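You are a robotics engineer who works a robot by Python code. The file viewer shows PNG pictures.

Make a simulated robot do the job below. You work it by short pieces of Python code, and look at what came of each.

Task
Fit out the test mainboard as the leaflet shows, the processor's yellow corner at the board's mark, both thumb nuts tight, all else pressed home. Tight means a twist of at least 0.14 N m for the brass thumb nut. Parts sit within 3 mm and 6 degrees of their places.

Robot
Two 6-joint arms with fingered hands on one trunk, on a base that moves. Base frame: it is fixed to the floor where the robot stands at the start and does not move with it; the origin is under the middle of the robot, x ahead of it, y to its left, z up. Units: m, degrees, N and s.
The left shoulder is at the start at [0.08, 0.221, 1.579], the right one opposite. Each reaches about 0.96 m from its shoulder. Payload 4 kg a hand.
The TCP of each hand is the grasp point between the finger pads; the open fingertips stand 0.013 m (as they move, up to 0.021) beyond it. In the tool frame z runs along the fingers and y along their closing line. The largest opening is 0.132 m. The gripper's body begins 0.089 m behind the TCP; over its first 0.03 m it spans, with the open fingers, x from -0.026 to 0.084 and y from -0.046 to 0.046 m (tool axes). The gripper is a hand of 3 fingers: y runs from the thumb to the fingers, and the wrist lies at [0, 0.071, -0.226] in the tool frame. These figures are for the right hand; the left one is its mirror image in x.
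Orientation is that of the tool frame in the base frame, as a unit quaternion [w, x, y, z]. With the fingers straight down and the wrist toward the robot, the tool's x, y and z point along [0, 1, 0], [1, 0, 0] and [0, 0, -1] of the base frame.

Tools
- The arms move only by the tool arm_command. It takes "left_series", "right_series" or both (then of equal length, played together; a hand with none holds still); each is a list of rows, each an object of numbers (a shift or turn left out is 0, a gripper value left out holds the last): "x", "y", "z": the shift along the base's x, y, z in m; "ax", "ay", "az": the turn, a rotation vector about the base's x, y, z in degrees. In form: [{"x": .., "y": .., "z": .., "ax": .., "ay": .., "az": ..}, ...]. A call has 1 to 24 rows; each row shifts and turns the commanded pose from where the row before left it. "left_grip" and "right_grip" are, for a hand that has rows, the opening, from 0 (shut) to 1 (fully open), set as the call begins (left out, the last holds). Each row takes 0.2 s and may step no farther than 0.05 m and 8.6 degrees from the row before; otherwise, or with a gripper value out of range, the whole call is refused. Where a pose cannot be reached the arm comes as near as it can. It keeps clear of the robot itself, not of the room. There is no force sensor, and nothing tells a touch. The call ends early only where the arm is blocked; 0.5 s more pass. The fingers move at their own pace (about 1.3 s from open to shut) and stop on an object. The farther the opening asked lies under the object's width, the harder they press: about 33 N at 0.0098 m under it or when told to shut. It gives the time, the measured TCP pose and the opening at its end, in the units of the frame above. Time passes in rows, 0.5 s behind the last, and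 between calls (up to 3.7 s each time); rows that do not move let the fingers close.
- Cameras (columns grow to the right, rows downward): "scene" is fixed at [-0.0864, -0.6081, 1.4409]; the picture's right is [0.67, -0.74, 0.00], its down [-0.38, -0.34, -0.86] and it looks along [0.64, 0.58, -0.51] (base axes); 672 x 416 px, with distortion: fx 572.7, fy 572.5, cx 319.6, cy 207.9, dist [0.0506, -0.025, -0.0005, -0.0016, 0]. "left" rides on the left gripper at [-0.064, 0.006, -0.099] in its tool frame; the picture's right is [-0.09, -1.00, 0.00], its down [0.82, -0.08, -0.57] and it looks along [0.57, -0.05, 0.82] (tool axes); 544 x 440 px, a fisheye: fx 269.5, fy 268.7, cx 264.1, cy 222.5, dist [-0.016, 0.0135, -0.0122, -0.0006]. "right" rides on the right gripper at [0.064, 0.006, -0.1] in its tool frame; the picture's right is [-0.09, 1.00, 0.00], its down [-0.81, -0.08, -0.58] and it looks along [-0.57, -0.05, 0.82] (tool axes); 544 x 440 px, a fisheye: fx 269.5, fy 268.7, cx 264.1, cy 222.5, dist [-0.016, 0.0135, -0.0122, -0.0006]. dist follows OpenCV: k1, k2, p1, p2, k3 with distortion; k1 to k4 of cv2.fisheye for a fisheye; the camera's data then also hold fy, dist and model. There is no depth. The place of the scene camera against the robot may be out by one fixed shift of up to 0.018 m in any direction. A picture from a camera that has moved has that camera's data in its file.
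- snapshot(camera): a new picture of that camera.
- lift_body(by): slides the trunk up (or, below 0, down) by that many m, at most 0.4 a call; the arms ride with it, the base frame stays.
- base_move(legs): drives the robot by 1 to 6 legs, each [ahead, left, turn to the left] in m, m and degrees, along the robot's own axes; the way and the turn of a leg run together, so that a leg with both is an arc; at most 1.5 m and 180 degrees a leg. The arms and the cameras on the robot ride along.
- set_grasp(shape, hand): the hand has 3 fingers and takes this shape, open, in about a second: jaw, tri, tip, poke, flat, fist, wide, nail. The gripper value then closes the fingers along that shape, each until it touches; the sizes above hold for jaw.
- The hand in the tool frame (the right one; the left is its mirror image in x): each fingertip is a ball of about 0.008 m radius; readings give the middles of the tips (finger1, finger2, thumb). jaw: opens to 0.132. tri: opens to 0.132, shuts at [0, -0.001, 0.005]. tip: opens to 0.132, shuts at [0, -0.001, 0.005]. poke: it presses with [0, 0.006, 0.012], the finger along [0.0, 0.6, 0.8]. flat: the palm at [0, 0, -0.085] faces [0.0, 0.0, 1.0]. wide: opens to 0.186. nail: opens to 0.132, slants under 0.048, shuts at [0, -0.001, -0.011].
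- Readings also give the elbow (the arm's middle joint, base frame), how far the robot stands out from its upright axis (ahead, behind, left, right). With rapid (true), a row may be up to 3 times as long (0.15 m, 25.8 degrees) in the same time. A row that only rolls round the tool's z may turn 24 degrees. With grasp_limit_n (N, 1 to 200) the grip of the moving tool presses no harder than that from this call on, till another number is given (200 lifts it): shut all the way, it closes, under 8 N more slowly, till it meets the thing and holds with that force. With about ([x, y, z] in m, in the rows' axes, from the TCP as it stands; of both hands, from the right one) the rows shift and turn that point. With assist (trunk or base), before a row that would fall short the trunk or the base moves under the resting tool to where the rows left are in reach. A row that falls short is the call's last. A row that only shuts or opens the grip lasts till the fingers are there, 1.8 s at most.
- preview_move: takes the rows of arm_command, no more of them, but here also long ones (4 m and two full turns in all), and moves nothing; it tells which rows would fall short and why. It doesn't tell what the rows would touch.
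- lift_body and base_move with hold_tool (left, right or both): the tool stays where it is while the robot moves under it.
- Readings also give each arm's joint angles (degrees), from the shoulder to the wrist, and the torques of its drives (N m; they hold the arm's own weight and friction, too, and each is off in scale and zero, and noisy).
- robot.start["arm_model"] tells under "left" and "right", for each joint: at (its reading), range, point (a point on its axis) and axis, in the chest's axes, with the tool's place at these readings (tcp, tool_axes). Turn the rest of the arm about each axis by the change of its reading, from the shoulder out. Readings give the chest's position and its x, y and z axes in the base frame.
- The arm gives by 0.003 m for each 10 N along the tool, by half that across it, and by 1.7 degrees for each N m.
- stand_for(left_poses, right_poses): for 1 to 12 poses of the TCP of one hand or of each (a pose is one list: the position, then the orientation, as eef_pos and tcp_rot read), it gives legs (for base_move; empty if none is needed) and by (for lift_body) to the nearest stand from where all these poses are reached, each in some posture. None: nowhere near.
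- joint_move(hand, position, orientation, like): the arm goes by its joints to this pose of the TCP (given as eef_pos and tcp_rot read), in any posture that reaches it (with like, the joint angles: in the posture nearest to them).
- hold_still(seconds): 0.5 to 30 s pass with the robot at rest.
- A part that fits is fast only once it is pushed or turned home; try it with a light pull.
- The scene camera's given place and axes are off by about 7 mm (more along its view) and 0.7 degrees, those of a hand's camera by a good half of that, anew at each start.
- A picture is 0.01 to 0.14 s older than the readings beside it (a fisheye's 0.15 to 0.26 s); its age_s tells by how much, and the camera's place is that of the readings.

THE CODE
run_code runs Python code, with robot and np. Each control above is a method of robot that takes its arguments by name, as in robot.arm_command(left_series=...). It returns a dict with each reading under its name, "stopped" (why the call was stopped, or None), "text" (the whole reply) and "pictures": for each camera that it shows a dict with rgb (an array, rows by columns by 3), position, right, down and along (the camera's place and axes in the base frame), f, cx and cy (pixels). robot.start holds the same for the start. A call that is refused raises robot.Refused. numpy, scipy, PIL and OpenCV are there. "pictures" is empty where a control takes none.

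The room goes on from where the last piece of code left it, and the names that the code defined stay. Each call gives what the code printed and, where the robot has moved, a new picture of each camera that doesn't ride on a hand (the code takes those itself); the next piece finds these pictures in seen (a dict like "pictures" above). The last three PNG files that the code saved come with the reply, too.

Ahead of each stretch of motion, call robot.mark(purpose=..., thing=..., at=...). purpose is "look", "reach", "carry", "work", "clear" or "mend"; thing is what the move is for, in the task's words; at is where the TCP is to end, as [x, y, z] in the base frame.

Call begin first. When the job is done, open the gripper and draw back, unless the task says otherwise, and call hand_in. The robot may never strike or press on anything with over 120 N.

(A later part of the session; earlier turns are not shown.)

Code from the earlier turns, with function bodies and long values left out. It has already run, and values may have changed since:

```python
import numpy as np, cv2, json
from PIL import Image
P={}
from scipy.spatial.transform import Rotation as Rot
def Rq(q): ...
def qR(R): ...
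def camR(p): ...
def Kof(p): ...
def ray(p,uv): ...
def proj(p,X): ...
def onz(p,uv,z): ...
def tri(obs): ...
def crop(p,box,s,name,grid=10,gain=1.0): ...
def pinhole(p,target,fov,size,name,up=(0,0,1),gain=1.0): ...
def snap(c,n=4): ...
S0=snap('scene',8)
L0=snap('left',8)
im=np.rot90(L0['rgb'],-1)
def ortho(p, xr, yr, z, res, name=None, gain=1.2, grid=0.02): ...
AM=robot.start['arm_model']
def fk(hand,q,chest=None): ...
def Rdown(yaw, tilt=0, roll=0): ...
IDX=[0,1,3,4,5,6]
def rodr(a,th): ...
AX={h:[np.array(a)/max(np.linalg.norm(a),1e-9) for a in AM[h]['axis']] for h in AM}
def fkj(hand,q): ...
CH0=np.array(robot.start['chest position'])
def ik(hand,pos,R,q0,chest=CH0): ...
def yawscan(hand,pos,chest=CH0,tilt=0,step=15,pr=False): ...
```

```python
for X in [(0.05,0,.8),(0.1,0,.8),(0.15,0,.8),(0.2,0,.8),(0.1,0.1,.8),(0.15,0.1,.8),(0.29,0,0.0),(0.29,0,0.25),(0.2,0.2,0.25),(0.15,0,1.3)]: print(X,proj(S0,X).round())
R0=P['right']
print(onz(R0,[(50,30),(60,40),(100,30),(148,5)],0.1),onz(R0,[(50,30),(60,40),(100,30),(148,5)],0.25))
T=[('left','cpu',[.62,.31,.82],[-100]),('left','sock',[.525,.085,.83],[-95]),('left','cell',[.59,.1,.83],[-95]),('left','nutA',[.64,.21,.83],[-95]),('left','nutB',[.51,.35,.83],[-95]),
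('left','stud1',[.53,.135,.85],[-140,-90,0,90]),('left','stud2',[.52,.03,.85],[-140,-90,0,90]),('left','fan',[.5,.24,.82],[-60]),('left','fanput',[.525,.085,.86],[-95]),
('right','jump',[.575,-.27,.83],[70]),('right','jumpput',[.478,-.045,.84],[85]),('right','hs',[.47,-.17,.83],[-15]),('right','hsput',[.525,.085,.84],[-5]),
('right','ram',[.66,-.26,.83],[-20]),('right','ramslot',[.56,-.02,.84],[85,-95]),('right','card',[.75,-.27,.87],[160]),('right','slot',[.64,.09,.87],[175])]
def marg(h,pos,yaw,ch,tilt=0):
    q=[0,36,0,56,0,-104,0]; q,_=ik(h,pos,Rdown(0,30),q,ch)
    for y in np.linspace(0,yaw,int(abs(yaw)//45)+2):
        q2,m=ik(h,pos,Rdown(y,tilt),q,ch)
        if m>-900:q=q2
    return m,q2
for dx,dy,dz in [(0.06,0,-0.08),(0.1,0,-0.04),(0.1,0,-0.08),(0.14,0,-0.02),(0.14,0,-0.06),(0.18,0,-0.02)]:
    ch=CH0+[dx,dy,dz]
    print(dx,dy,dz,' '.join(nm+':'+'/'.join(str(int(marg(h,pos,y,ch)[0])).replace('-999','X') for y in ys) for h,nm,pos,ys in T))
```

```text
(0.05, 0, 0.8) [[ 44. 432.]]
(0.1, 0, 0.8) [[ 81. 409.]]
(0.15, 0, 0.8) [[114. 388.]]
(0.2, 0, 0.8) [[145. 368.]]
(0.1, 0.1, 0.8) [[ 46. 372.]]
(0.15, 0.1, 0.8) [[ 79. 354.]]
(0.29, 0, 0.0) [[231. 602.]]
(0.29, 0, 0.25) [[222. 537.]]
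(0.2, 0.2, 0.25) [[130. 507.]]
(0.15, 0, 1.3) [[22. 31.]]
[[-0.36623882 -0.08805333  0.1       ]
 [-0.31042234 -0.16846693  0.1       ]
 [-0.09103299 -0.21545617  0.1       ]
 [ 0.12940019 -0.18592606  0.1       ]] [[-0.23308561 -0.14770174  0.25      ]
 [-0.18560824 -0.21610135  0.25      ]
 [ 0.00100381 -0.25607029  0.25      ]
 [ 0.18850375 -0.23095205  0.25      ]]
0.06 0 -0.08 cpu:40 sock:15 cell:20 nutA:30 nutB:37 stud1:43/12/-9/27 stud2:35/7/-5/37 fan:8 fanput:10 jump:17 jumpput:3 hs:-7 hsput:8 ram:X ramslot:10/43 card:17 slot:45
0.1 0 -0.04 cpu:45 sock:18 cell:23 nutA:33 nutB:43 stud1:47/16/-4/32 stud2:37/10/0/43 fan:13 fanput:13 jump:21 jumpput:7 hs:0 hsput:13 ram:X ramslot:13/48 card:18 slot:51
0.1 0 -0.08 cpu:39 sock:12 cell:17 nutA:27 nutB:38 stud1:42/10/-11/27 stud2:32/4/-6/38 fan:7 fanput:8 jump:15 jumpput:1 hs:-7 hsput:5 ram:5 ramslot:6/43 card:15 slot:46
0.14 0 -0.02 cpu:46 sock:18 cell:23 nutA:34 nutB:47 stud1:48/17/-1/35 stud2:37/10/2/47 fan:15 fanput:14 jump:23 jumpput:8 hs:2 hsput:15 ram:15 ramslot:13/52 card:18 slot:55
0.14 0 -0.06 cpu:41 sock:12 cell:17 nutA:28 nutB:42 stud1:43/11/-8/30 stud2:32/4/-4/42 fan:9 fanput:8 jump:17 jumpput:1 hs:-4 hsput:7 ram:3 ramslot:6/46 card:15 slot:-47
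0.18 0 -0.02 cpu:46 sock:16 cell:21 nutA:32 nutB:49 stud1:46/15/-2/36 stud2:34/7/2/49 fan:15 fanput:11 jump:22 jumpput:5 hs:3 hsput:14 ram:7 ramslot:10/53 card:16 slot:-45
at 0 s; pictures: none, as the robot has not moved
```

```python
print('right legs',onz(R0,[(222,28),(330,30)],0.0))
print('left front leg, stool',onz(S0,[(228,323),(174,330),(108,325)],0.0))
from scipy.spatial.transform import Slerp
ST=dict(robot.start); LOG=[]
def upd(r):
    for k,v in r.items():
        if k not in('pictures',): ST[k]=v
    return r
def pose(h): return np.array(ST[h+'_eef_pos']),Rq(ST[h+'_tcp_rot'])
def ypr(R):
    yaw=np.degrees(np.arctan2(R[1,1],R[0,1])); return round(yaw,2),np.round(R[:,2],4)
def show(h):
    p,R=pose(h); print(h,'t=%.1f'%ST['time'],p,ypr(R),'w',ST[h+'_width'],'q',ST[h+'_joint angles'],'tau',ST[h+'_joint torques'],'stopped',ST.get('stopped'))
def densify(wps,M=60):
    Ps=[wps[0][0]];Rs=[wps[0][1]]
    for (p0,R0_),(p1,R1) in zip(wps[:-1],wps[1:]):
        rv=Rot.from_matrix(R1@R0_.T).as_rotvec()
        for s in np.linspace(0,1,M+1)[1:]:
            Ps.append(np.array(p0)*(1-s)+np.array(p1)*s); Rs.append(Rot.from_rotvec(rv*s).as_matrix()@R0_)
    return np.array(Ps),Rs
def path(wps,v=0.04,w=7.5,n=None,ease=True):
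    Ps,Rs=densify(wps)
    c=[0]
    for i in range(1,len(Ps)):
        c.append(c[-1]+max(np.linalg.norm(Ps[i]-Ps[i-1])/v,np.degrees(Rot.from_matrix(Rs[i]@Rs[i-1].T).magnitude())/w,1e-9))
    c=np.array(c); L=c[-1]
    if n is None: n=max(1,int(np.ceil(L))+(1 if ease and L>1.5 else 0))
    wt=np.ones(n)
    if ease and n>=3 and n>=L+0.8: wt[0]=0.65;wt[-1]=0.45
    s=np.r_[0,np.cumsum(wt)]/wt.sum()*L
    idx=np.interp(s,c,np.arange(len(c))); out=[]
    for x in idx:
        i=min(int(x),len(c)-2);f=x-i
        out.append((Ps[i]*(1-f)+Ps[i+1]*f,Rot.from_rotvec(f*Rot.from_matrix(Rs[i+1]@Rs[i].T).as_rotvec()).as_matrix()@Rs[i]))
    return out
def torows(pp):
    rows=[]
    for (p0,R0_),(p1,R1) in zip(pp[:-1],pp[1:]):
        d=p1-p0;a=np.degrees(Rot.from_matrix(R1@R0_.T).as_rotvec())
        rows.append(dict(x=float(d[0]),y=float(d[1]),z=float(d[2]),ax=float(a[0]),ay=float(a[1]),az=float(a[2])))
    return rows
def check(h,pp,chest=None):
    q=np.array(ST[h+'_joint angles']); ch=np.array(ST['chest position']) if chest is None else chest; ms=[]
    for p,R in pp:
        q,m=ik(h,p,R,q,ch); ms.append(int(m))
    return ms,q.round()
print(Rdown(-95,0,20)[:,2],Rdown(70,0,-20)[:,2])
ppL=path([pose('left'),(np.array([0.45,0.15,1.0]),Rdown(-95,0,15))]); print(len(ppL),check('left',ppL))
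ppR=path([pose('right'),(np.array([0.42,-0.27,0.97]),Rdown(70,0,-15))],n=len(ppL)-1); print(check('right',ppR))
print(robot.preview_move(left_series=torows(ppL),right_series=torows(ppR))['text'])
```

```text
right legs [[ 0.37658391 -0.33637011  0.        ]
 [ 0.79020719 -0.37502637  0.        ]]
left front leg, stool [[ 8.84548684e-01  7.21693133e-01 -2.22044605e-16]
 [ 7.30609819e-01  8.38672832e-01  0.00000000e+00]
 [ 5.87327458e-01  1.04018896e+00  0.00000000e+00]]
[ 0.34071865 -0.02980902 -0.93969262] [ 0.3213938  -0.11697778 -0.93969262]
15 ([10, 8, 6, 4, 3, 3, 3, 4, 5, 7, 9, 11, 13, 15, 16], array([-24.,  -8.,   0., 107., -43., -98., -72.]))
([0, -1, -2, -2, -1, 0, 1, 2, 4, 6, 8, 10, 12, 14, 15], array([  -7.,  -11.,    0.,  105.,  -42., -100.,  -63.]))
right hand would fall short: row 1, 2, 3, 4, 5, 6, 7 (row 1: joint 5 at its end (1 is at the shoulder); short by 0.012 m and 3.0 degrees; another posture of the arm reaches the last pose; with assist the robot looks for a place from which the rows are in reach)
left fingertips at the last pose, as now bent (base frame): [[0.431, 0.079, 0.993], [0.454, 0.077, 0.999], [0.456, 0.226, 0.997]]
right fingertips at the last pose, as now bent (base frame): [[0.434, -0.195, 0.965], [0.456, -0.203, 0.971], [0.394, -0.339, 0.968]]
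at 0 s; pictures: scene
```

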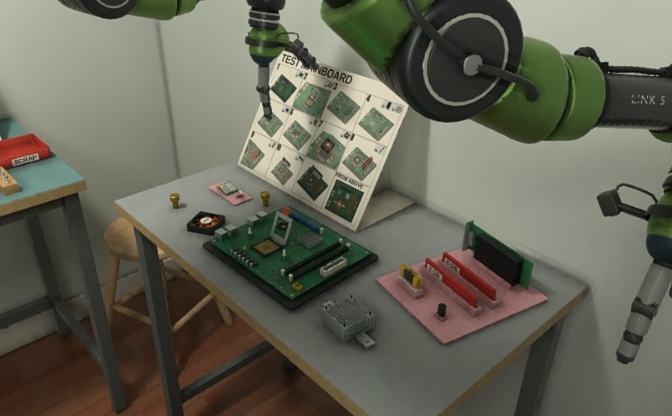

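```python
ppR=path([pose('right'),(np.array([0.50,-0.49,0.995]),Rdown(18,10,-5)),(np.array([0.42,-0.27,0.97]),Rdown(70,0,-15))],n=len(ppL)-1); print(check('right',ppR))
t=robot.preview_move(left_series=torows(ppL),right_series=torows(ppR))['text'];print(t)
if 'fall short' not in t:
    robot.mark(purpose='reach',thing='processor (leaflet read on the way)',at=[0.45,0.15,1.0])
    r=upd(robot.arm_command(left_series=torows(ppL),right_series=torows(ppR)))
    print(r['text']);print(r['pictures'].keys())
    L1=snap('left');R1=snap('right')
    crop(L1,(0,0,544,440),2,'a.png',grid=20);crop(R1,(0,0,544,440),2,'b.png',grid=20)
```

```text
([0, 0, 0, 0, 2, 3, 5, 6, 8, 9, 11, 12, 13, 14, 15], array([  -7.,  -11.,    0.,  105.,  -42., -100.,  -63.]))
right hand would fall short: row 1 (row 1: joint 5 at its end (1 is at the shoulder); short by 0.008 m and 2.0 degrees; another posture of the arm reaches the last pose; with assist the robot looks for a place from which the rows are in reach)
left fingertips at the last pose, as now bent (base frame): [[0.431, 0.079, 0.993], [0.454, 0.077, 0.999], [0.456, 0.226, 0.997]]
right fingertips at the last pose, as now bent (base frame): [[0.434, -0.195, 0.964], [0.456, -0.203, 0.97], [0.394, -0.339, 0.968]]
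at 0 s; pictures: scene
```

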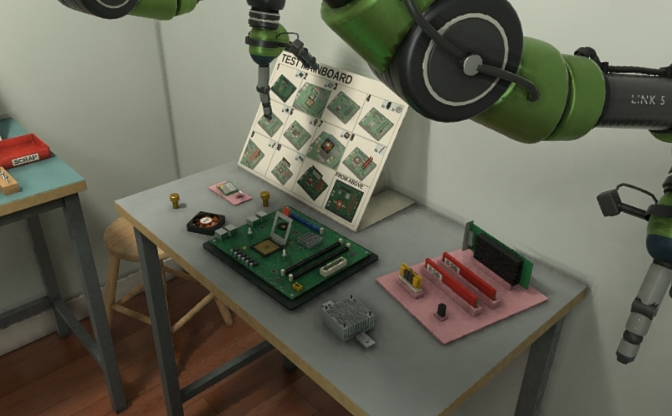

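```python
ppR=path([pose('right'),(np.array([0.53,-0.535,0.995]),Rdown(3,9,0)),(np.array([0.42,-0.27,0.97]),Rdown(70,0,-15))],n=len(ppL)-1); print(check('right',ppR))
t=robot.preview_move(left_series=torows(ppL),right_series=torows(ppR))['text'];print(t)
if 'fall short' not in t:
    robot.mark(purpose='reach',thing='processor (leaflet read on the way)',at=[0.45,0.15,1.0])
    r=upd(robot.arm_command(left_series=torows(ppL),right_series=torows(ppR)))
    print(r['text']);print(r['pictures'].keys())
    L1=snap('left');R1=snap('right')
    crop(L1,(0,0,544,440),2,'a.png',grid=20);crop(R1,(0,0,544,440),2,'b.png',grid=20)
```

```text
([0, 0, 2, 1, 1, 2, 3, 5, 6, 8, 10, 11, 13, 14, 15], array([  -7.,  -11.,    0.,  105.,  -42., -100.,  -63.]))
every row is in reach
left fingertips at the last pose, as now bent (base frame): [[0.431, 0.079, 0.993], [0.454, 0.077, 0.999], [0.456, 0.226, 0.997]]
right fingertips at the last pose, as now bent (base frame): [[0.434, -0.195, 0.964], [0.456, -0.203, 0.97], [0.394, -0.339, 0.968]]
time: 4.2
left_eef_pos: [0.4517, 0.1537, 0.999]
left_tcp_rot: [0.008, 0.991, -0.044, 0.13]
left_width: 0.1321
left_shape: jaw
left_fingertips: [[-0.0123, 0.0747, 0.0051], [0.0118, 0.074, 0.005], [0.0002, -0.0756, 0.0043]]
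left_joint angles: [-23.5, -7.6, 0.0, 106.5, -42.6, -97.4, -72.4]
left_joint torques: [1.21, 7.32, 0.7, 7.2, -0.72, 0.11, -0.16]
left_elbow: [0.0705, 0.2248, 1.2003]
right_eef_pos: [0.4168, -0.2679, 0.9729]
right_tcp_rot: [0.131, 0.173, 0.976, -0.022]
right_width: 0.132
right_shape: jaw
right_fingertips: [[0.0112, 0.0734, 0.005], [-0.0116, 0.0743, 0.0049], [0.0002, -0.0755, 0.0043]]
right_joint angles: [-7.5, -11.3, 0.0, 105.4, -42.2, -99.8, -62.2]
right_joint torques: [-0.6, 3.61, -2.58, 9.79, -0.58, -0.11, 0.36]
right_elbow: [0.0453, -0.2221, 1.2063]
left joints allow a turn about the tool's z of: [90.0, -30.0]
right joints allow a turn about the tool's z of: [30.0, -100.0]
trunk travel left (down, up): [-0.831, 0.009]
robot x, y, heading: [-0.0009, -0.0002, 0.1]
stands out: [0.469, 0.29, 0.315, 0.353]
chest position: [0.0015, -0.0002, 1.5787]
chest axes: [[1.0, 0.0, -0.0014], [0.0, 1.0, 0.0002], [0.0014, -0.0002, 1.0]]
dict_keys([])
at 4 s; pictures: scene, a.png, b.png
```

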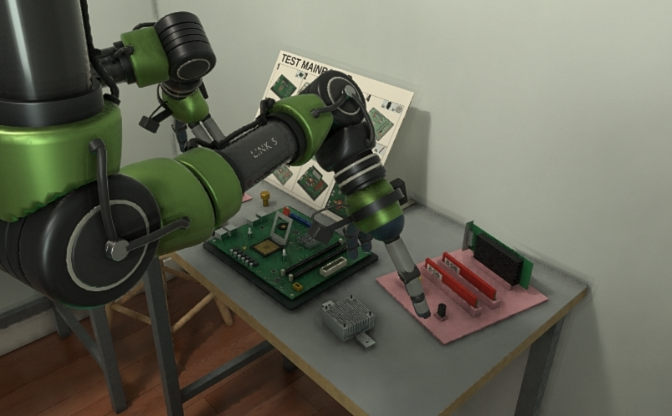

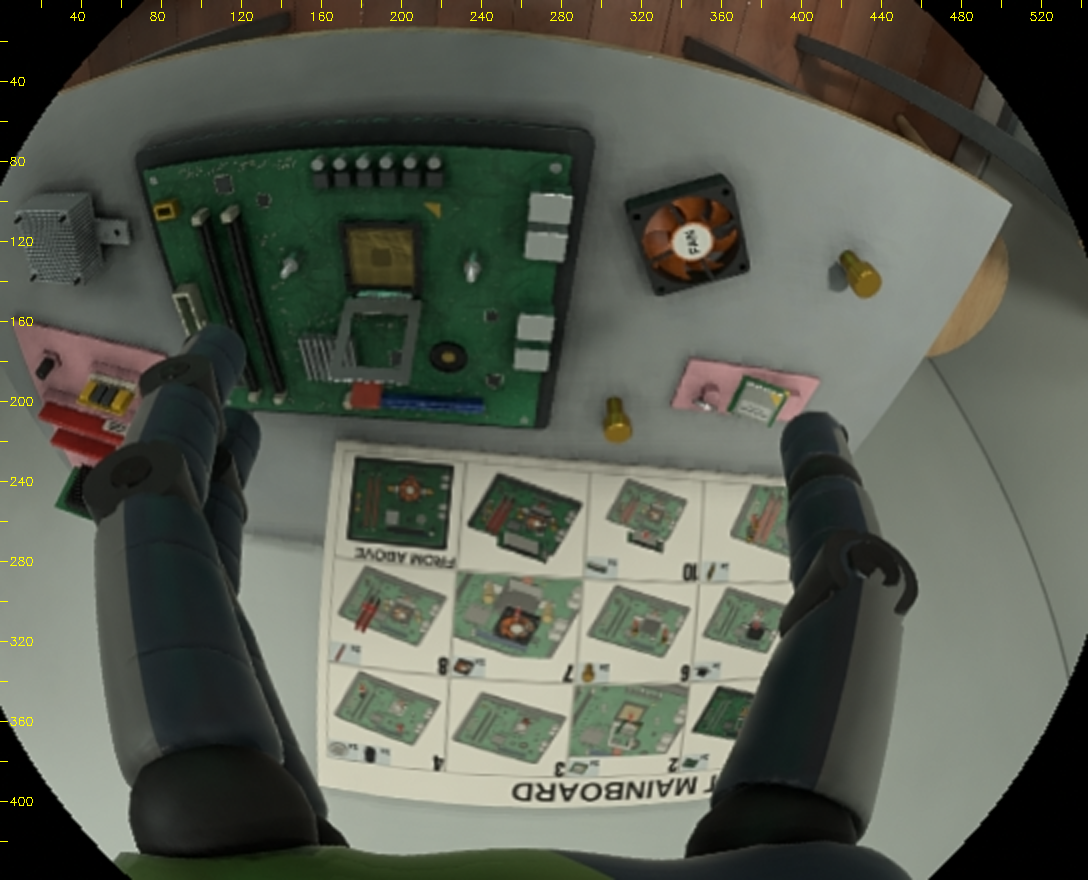

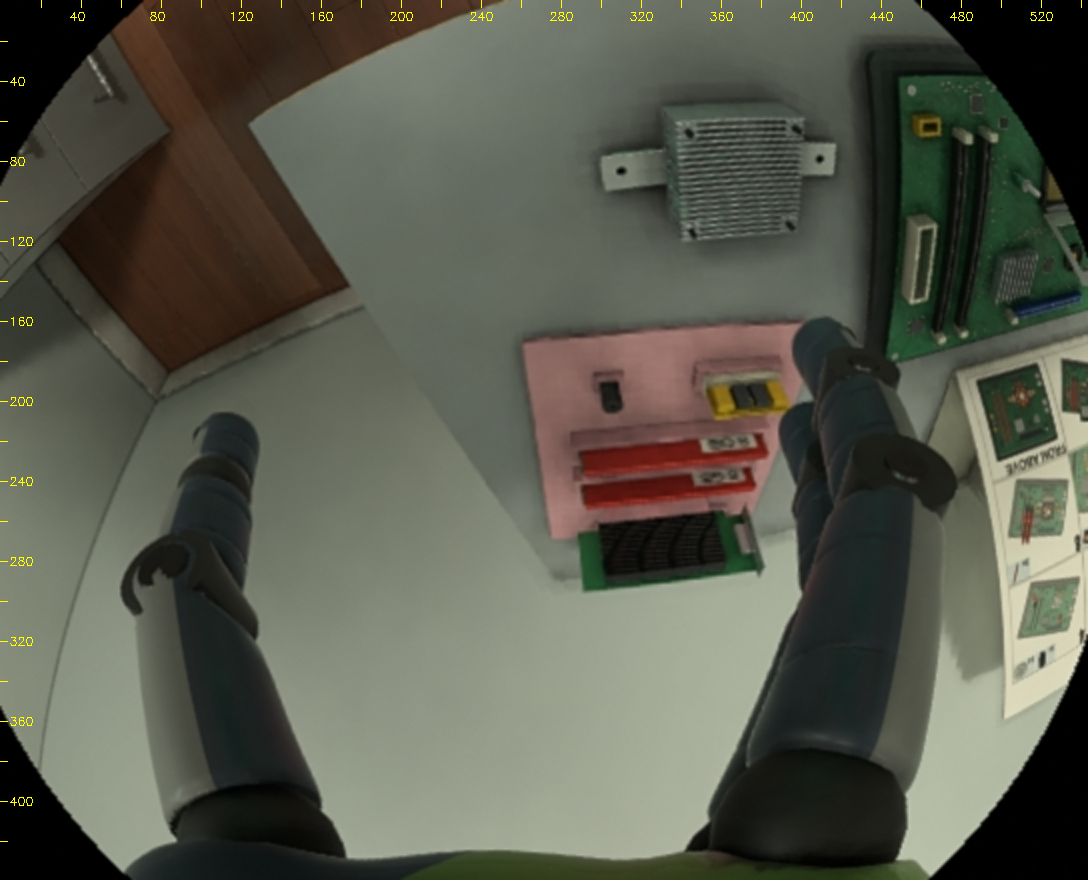

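```python
L1['st']=dict(ST);R1['st']=dict(ST)
robot.mark(purpose='reach',thing='processor (stand nearer the table)',at=[0.60,0.153,1.0])
r=upd(robot.base_move(legs=[[0.15,0,0]]));print(r['text'])
_snap0=snap
def snap(c,n=4):
    p=_snap0(c,n);p['st']=dict(ST);p['cam']=c;return p
L1['cam']='left';R1['cam']='right';L0['cam']='left';L0['st']=dict(robot.start)
L2=snap('left');R2=snap('right')
crop(L2,(0,0,544,440),2,'a.png',grid=20);crop(R2,(0,0,544,440),2,'b.png',grid=20)
```

```text
time: 6.6
left_eef_pos: [0.6021, 0.1529, 0.9997]
left_tcp_rot: [0.007, 0.99, -0.044, 0.131]
left_width: 0.1321
left_shape: jaw
left_fingertips: [[-0.0123, 0.0747, 0.0051], [0.0118, 0.074, 0.005], [0.0002, -0.0756, 0.0043]]
left_joint angles: [-23.5, -7.6, 0.0, 106.6, -42.6, -97.4, -72.4]
left_joint torques: [1.29, 7.95, 0.59, 6.09, -0.65, 0.23, -0.17]
left_elbow: [0.2188, 0.2256, 1.1983]
right_eef_pos: [0.5671, -0.2677, 0.9715]
right_tcp_rot: [0.131, 0.174, 0.976, -0.022]
right_width: 0.132
right_shape: jaw
right_fingertips: [[0.0112, 0.0734, 0.005], [-0.0116, 0.0743, 0.0049], [0.0002, -0.0755, 0.0043]]
right_joint angles: [-7.5, -11.4, 0.0, 105.5, -42.2, -99.9, -62.2]
right_joint torques: [-0.93, 4.89, -3.21, 8.22, -0.53, 0.13, 0.4]
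right_elbow: [0.1959, -0.2281, 1.2037]
trunk travel left (down, up): [-0.831, 0.009]
robot x, y, heading: [0.1492, -0.0014, -0.1]
stands out: [0.468, 0.29, 0.315, 0.352]
chest position: [0.154, 0.0001, 1.5784]
chest axes: [[1.0, -0.0014, -0.0006], [0.0014, 1.0, 0.0001], [0.0006, -0.0001, 1.0]]
at 7 s; pictures: scene, a.png, b.png
```

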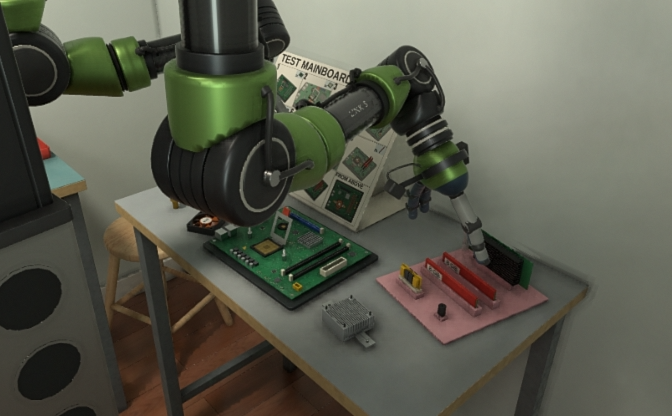

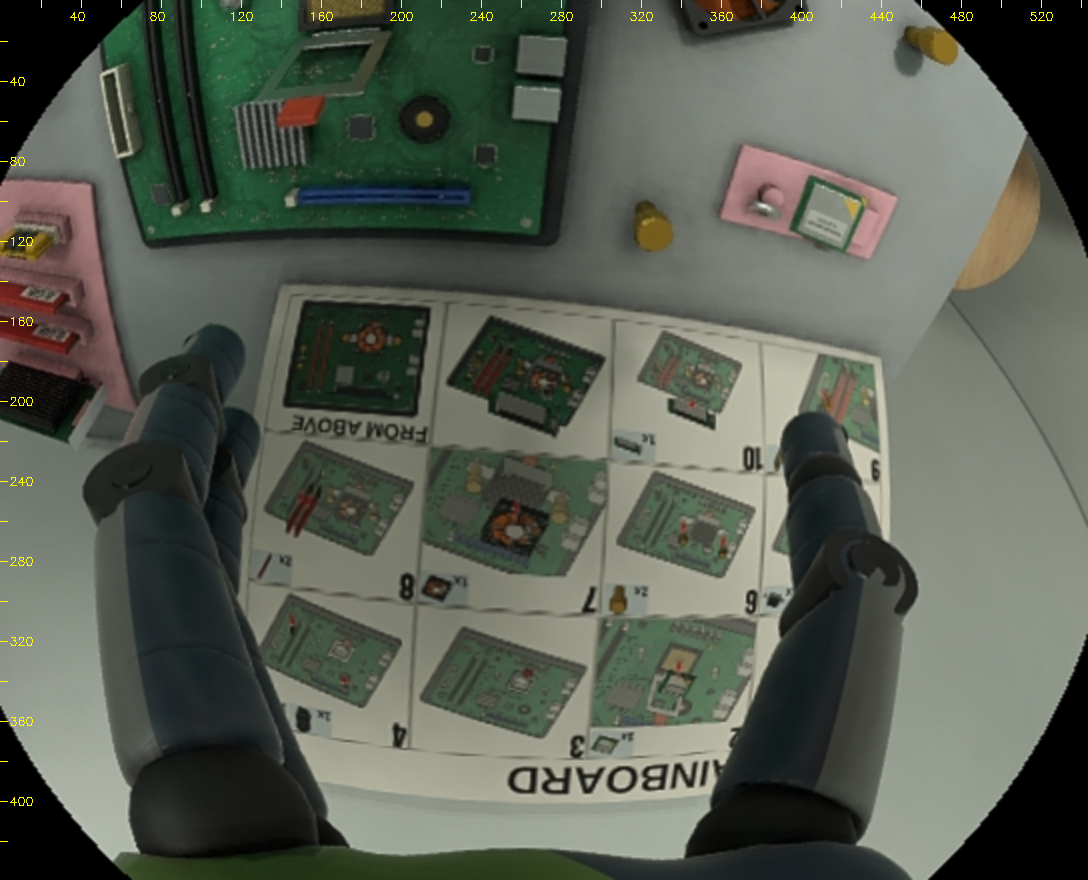

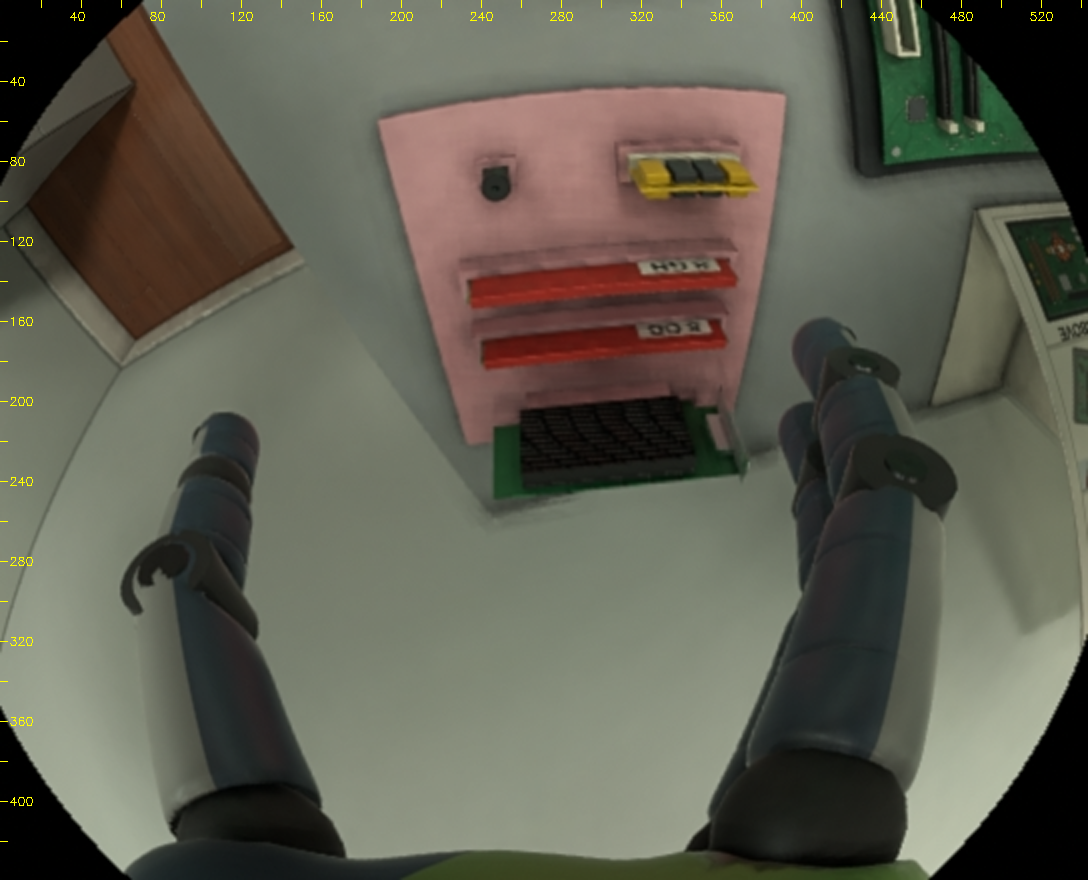

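```python
for p in [L0,L1,L2,R1,R2]:
    h=p['cam'];Rt=Rq(p['st'][h+'_tcp_rot']);pt=np.array(p['st'][h+'_eef_pos'])
    Rt=Rq(np.array(p['st'][h+'_tcp_rot']))
    print(h,np.round(Rt.T@(p['position']-pt),4),np.round(Rt.T@camR(p),4).T.tolist())
L2=snap('left',10)
def up(p,box,s,name,rot=2,gain=1.0):
    x0,y0,x1,y1=box
    im=cv2.resize(np.ascontiguousarray(np.rot90(p['rgb'][y0:y1,x0:x1],rot)),None,fx=s,fy=s,interpolation=cv2.INTER_LANCZOS4)
    im=(255*(im/255.)**(1/gain)).clip(0,255).astype(np.uint8)
    Image.fromarray(im).save(name)
up(L2,(120,140,310,290),7,'a.png',gain=1.3)
up(L2,(120,285,310,380),7,'b.png',gain=1.0)
up(L2,(300,60,460,260),7,'c.png',gain=1.0)
```

```text
left [-0.0627  0.0062 -0.0998] [[-0.0921, -0.9958, -0.0015], [0.8153, -0.0745, -0.5741], [0.5716, -0.0541, 0.8188]]
left [-0.0654  0.0068 -0.0992] [[-0.0926, -0.9957, -0.0013], [0.8139, -0.0749, -0.5761], [0.5735, -0.0544, 0.8174]]
left [-0.065   0.0058 -0.0997] [[-0.0913, -0.9958, 0.0], [0.8148, -0.0747, -0.575], [0.5725, -0.0526, 0.8181]]
right [ 0.0631  0.0065 -0.0994] [[-0.0912, 0.9958, 0.0007], [-0.8139, -0.0742, -0.5763], [-0.5739, -0.0532, 0.8172]]
right [ 0.0626  0.0072 -0.1005] [[-0.0922, 0.9958, 0.0], [-0.8155, -0.0755, -0.5739], [-0.5714, -0.0529, 0.819]]
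at 7 s; pictures: a.png, b.png, c.png
```

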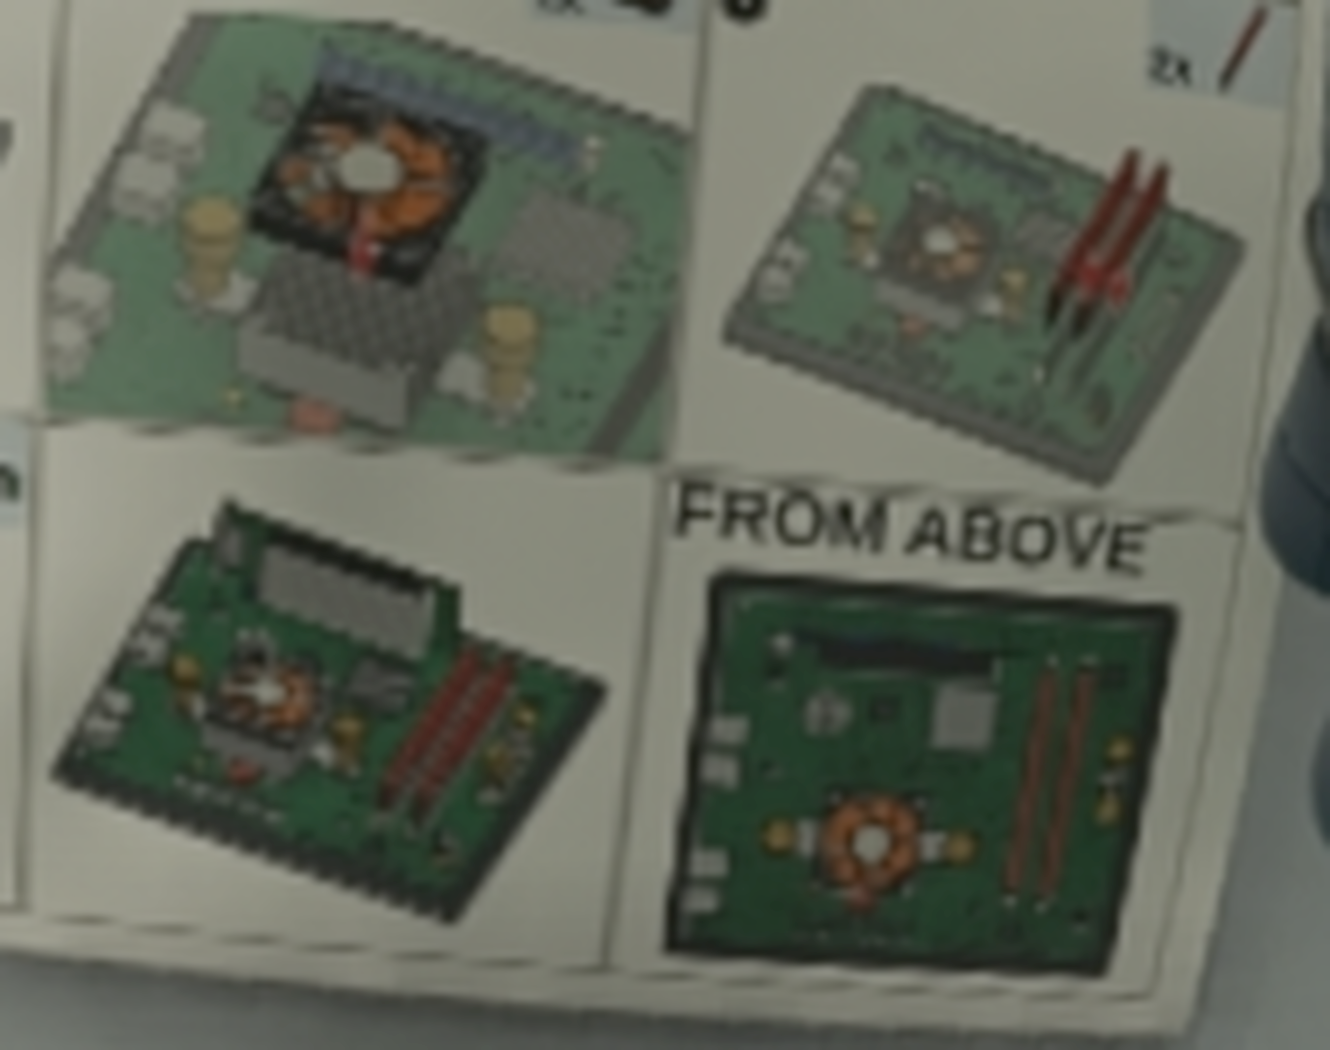

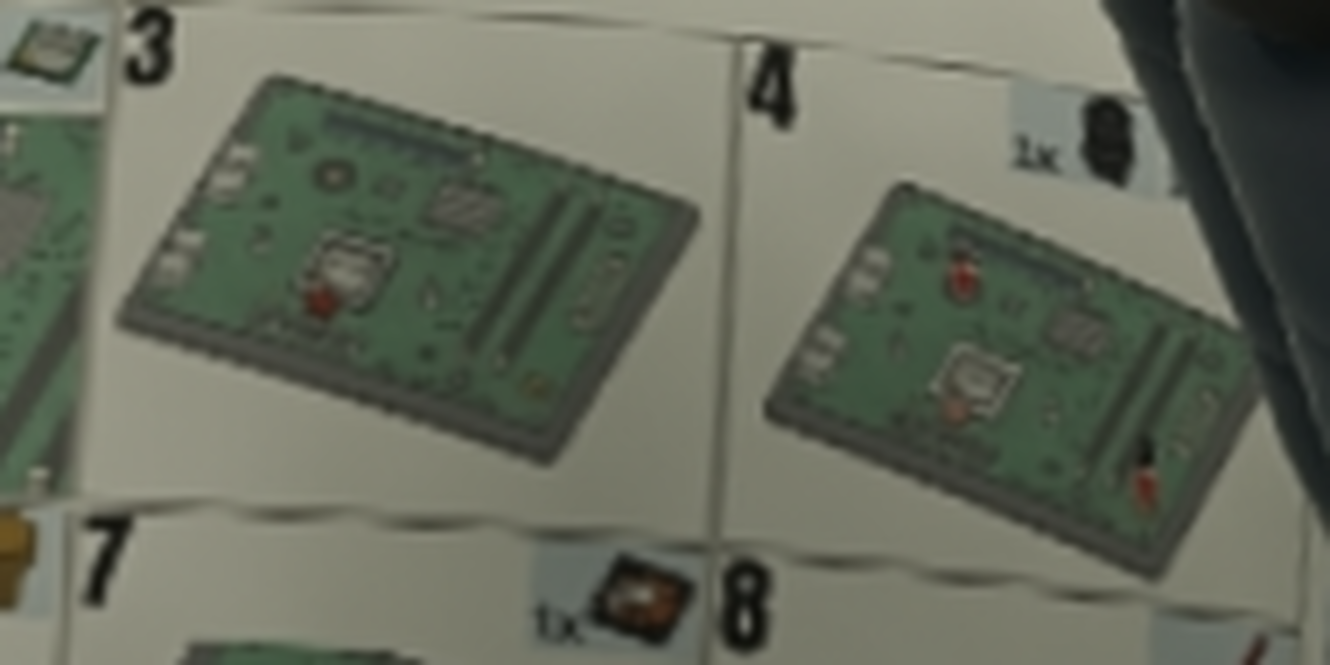

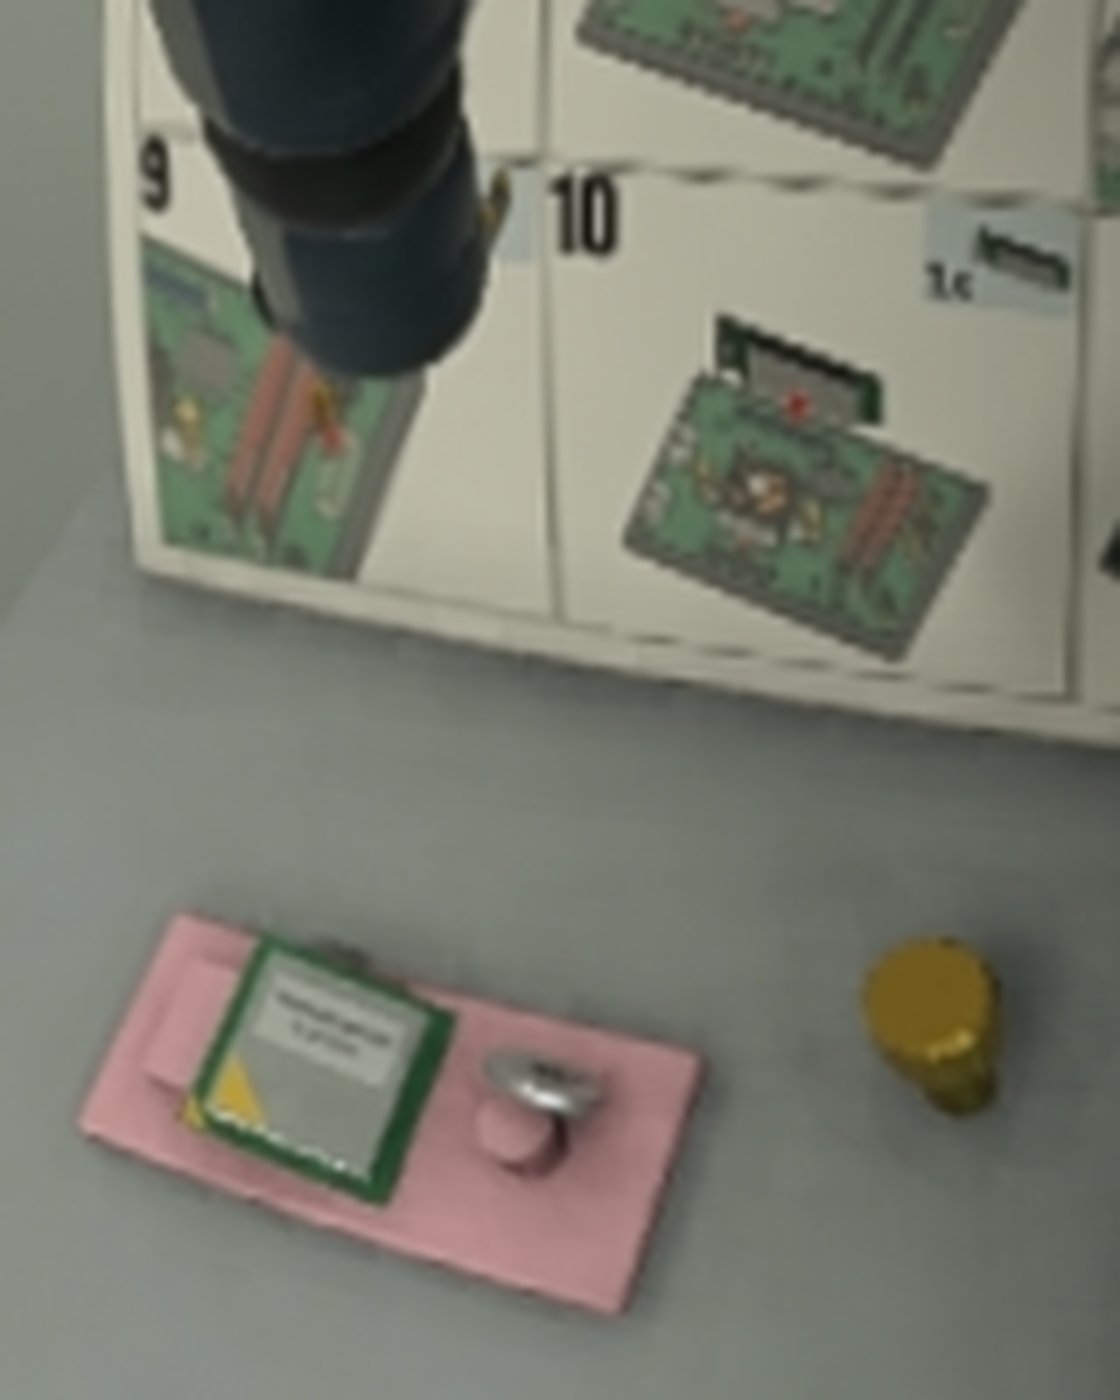

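```python
r=robot.snapshot(camera='left');print(r.keys());print(r['text'])
print(L2['position']-L1['position'],R2['position']-R1['position'])
print(np.degrees(Rot.from_matrix(camR(L2)@camR(L1).T).as_rotvec()),np.degrees(Rot.from_matrix(camR(R2)@camR(R1).T).as_rotvec()))
print(L2['position'],r['pictures']['left']['position'],L1['position'])
print([round(float(robot.snapshot(camera='left')['pictures']['left']['rgb'].mean()),1) for i in range(5)],L2['rgb'].mean())
crop(L1,(325,165,425,225),12,'a.png',gain=1.2)
crop(L2,(350,60,460,140),11,'b.png',gain=1.3)
crop(S0,(200,170,280,215),15,'c.png',gain=1.0)
```

```text
dict_keys(['stopped', 'text', 'taken', 'pictures'])
taken
[0.1505 0.     0.0011] [ 0.1508  0.0009 -0.0002]
[ 0.05357916 -0.057914   -0.07759721] [ 0.13728135  0.13231191 -0.1503309 ]
[0.5132 0.1552 1.0791] [0.5132 0.1552 1.0791] [0.3627 0.1552 1.078 ]
[92.8, 88.9, 82.1, 86.9, 90.9] 84.57663352272728
at 7 s; pictures: a.png, b.png, c.png
```

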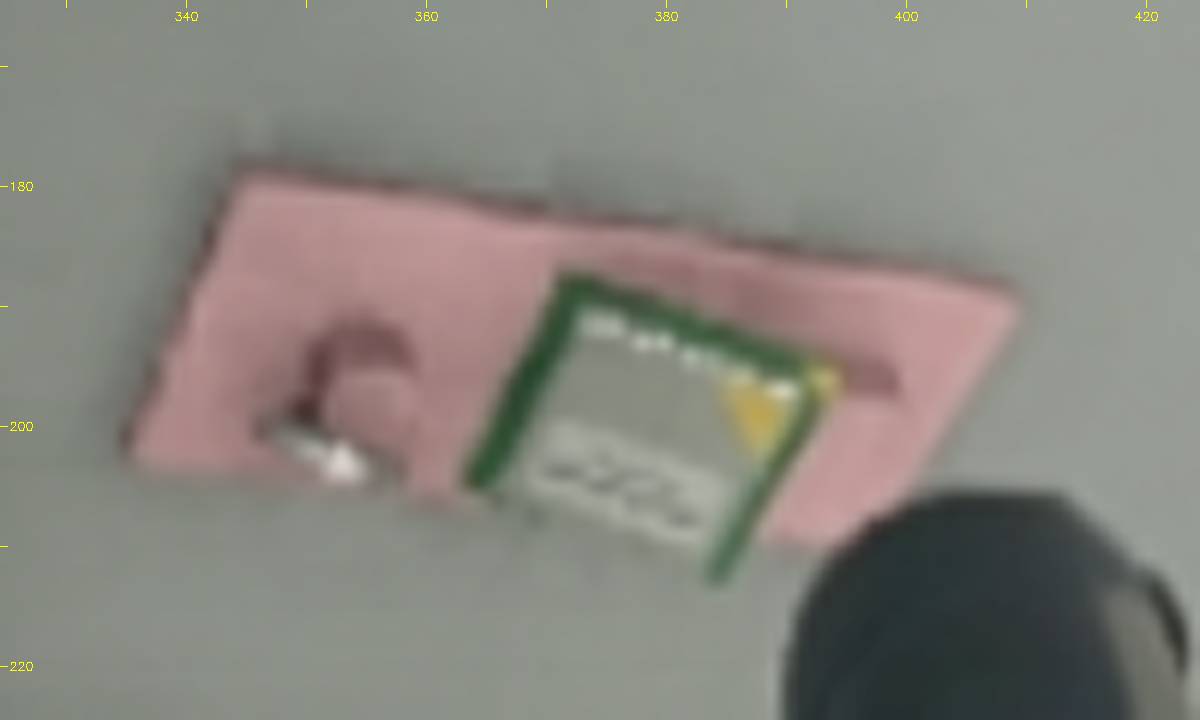

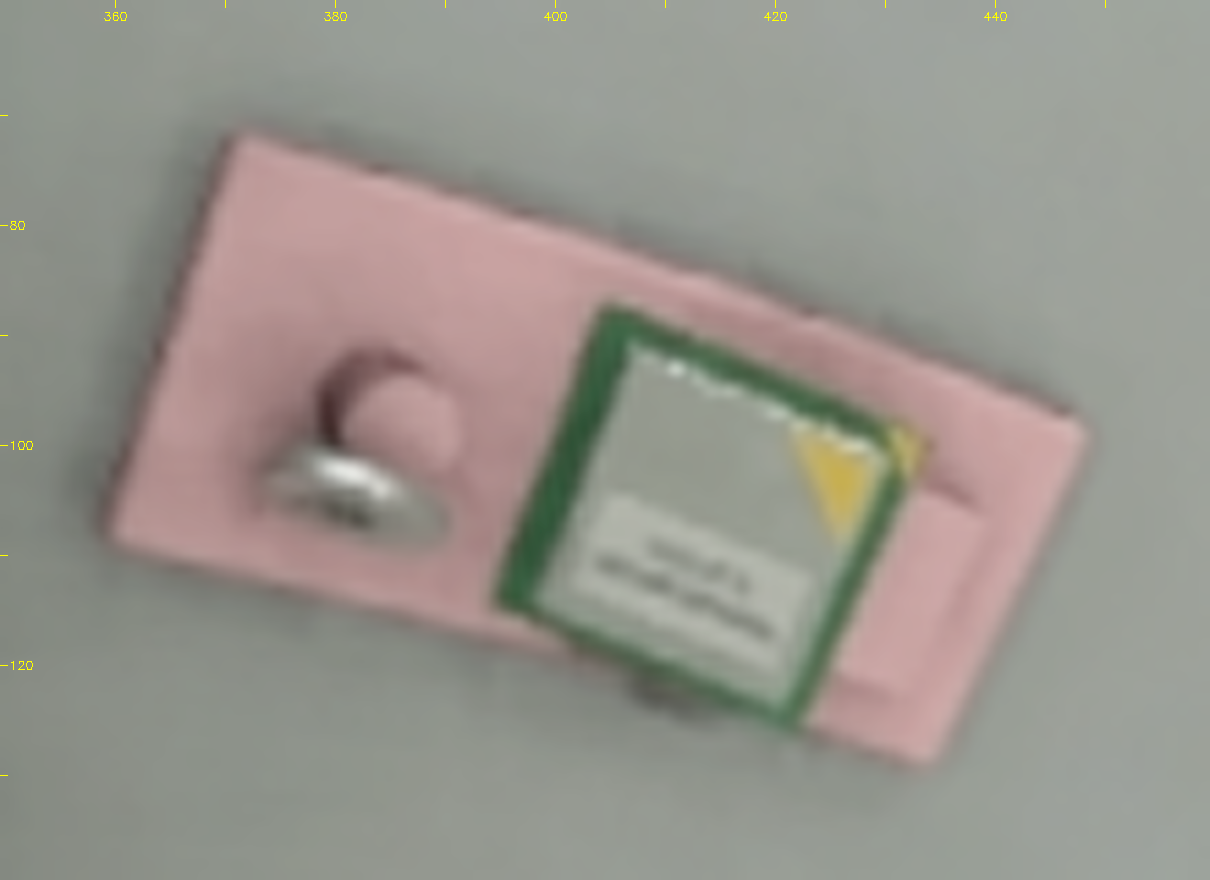

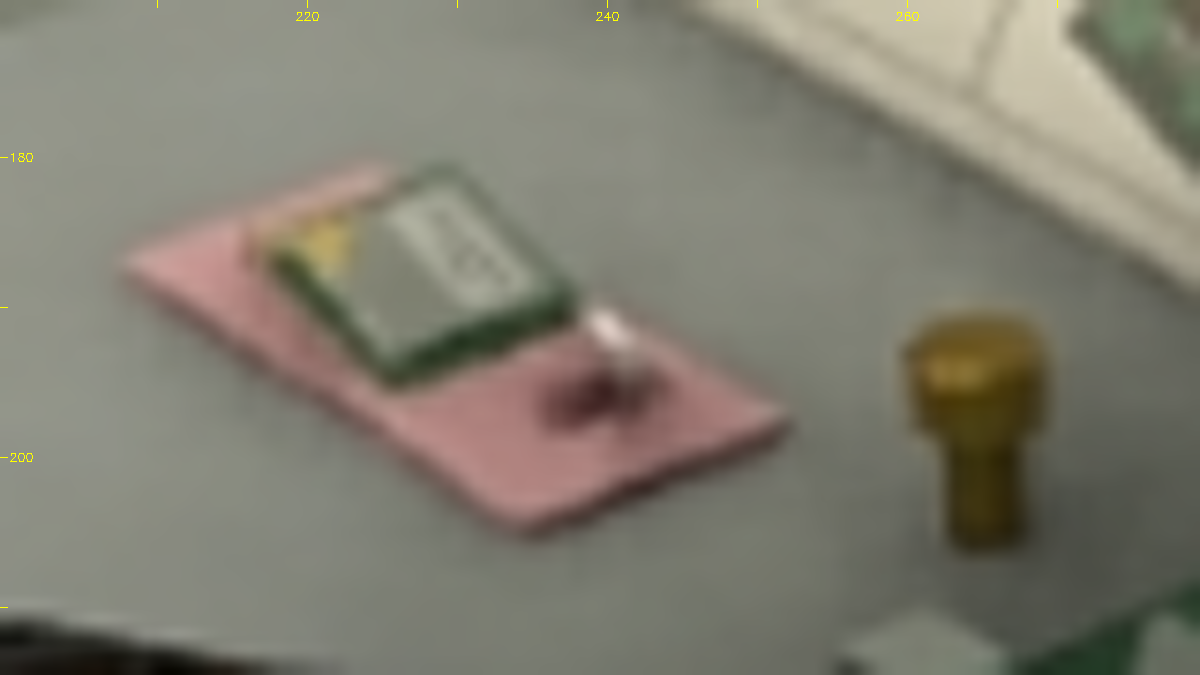

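```python
crop(L1,(60,55,300,220),5,'a.png',gain=1.4)
crop(L2,(40,0,300,130),5,'b.png',gain=1.6)
crop(R1,(290,20,544,190),5,'c.png',gain=1.4)
```

```text
at 7 s; pictures: a.png, b.png, c.png
```

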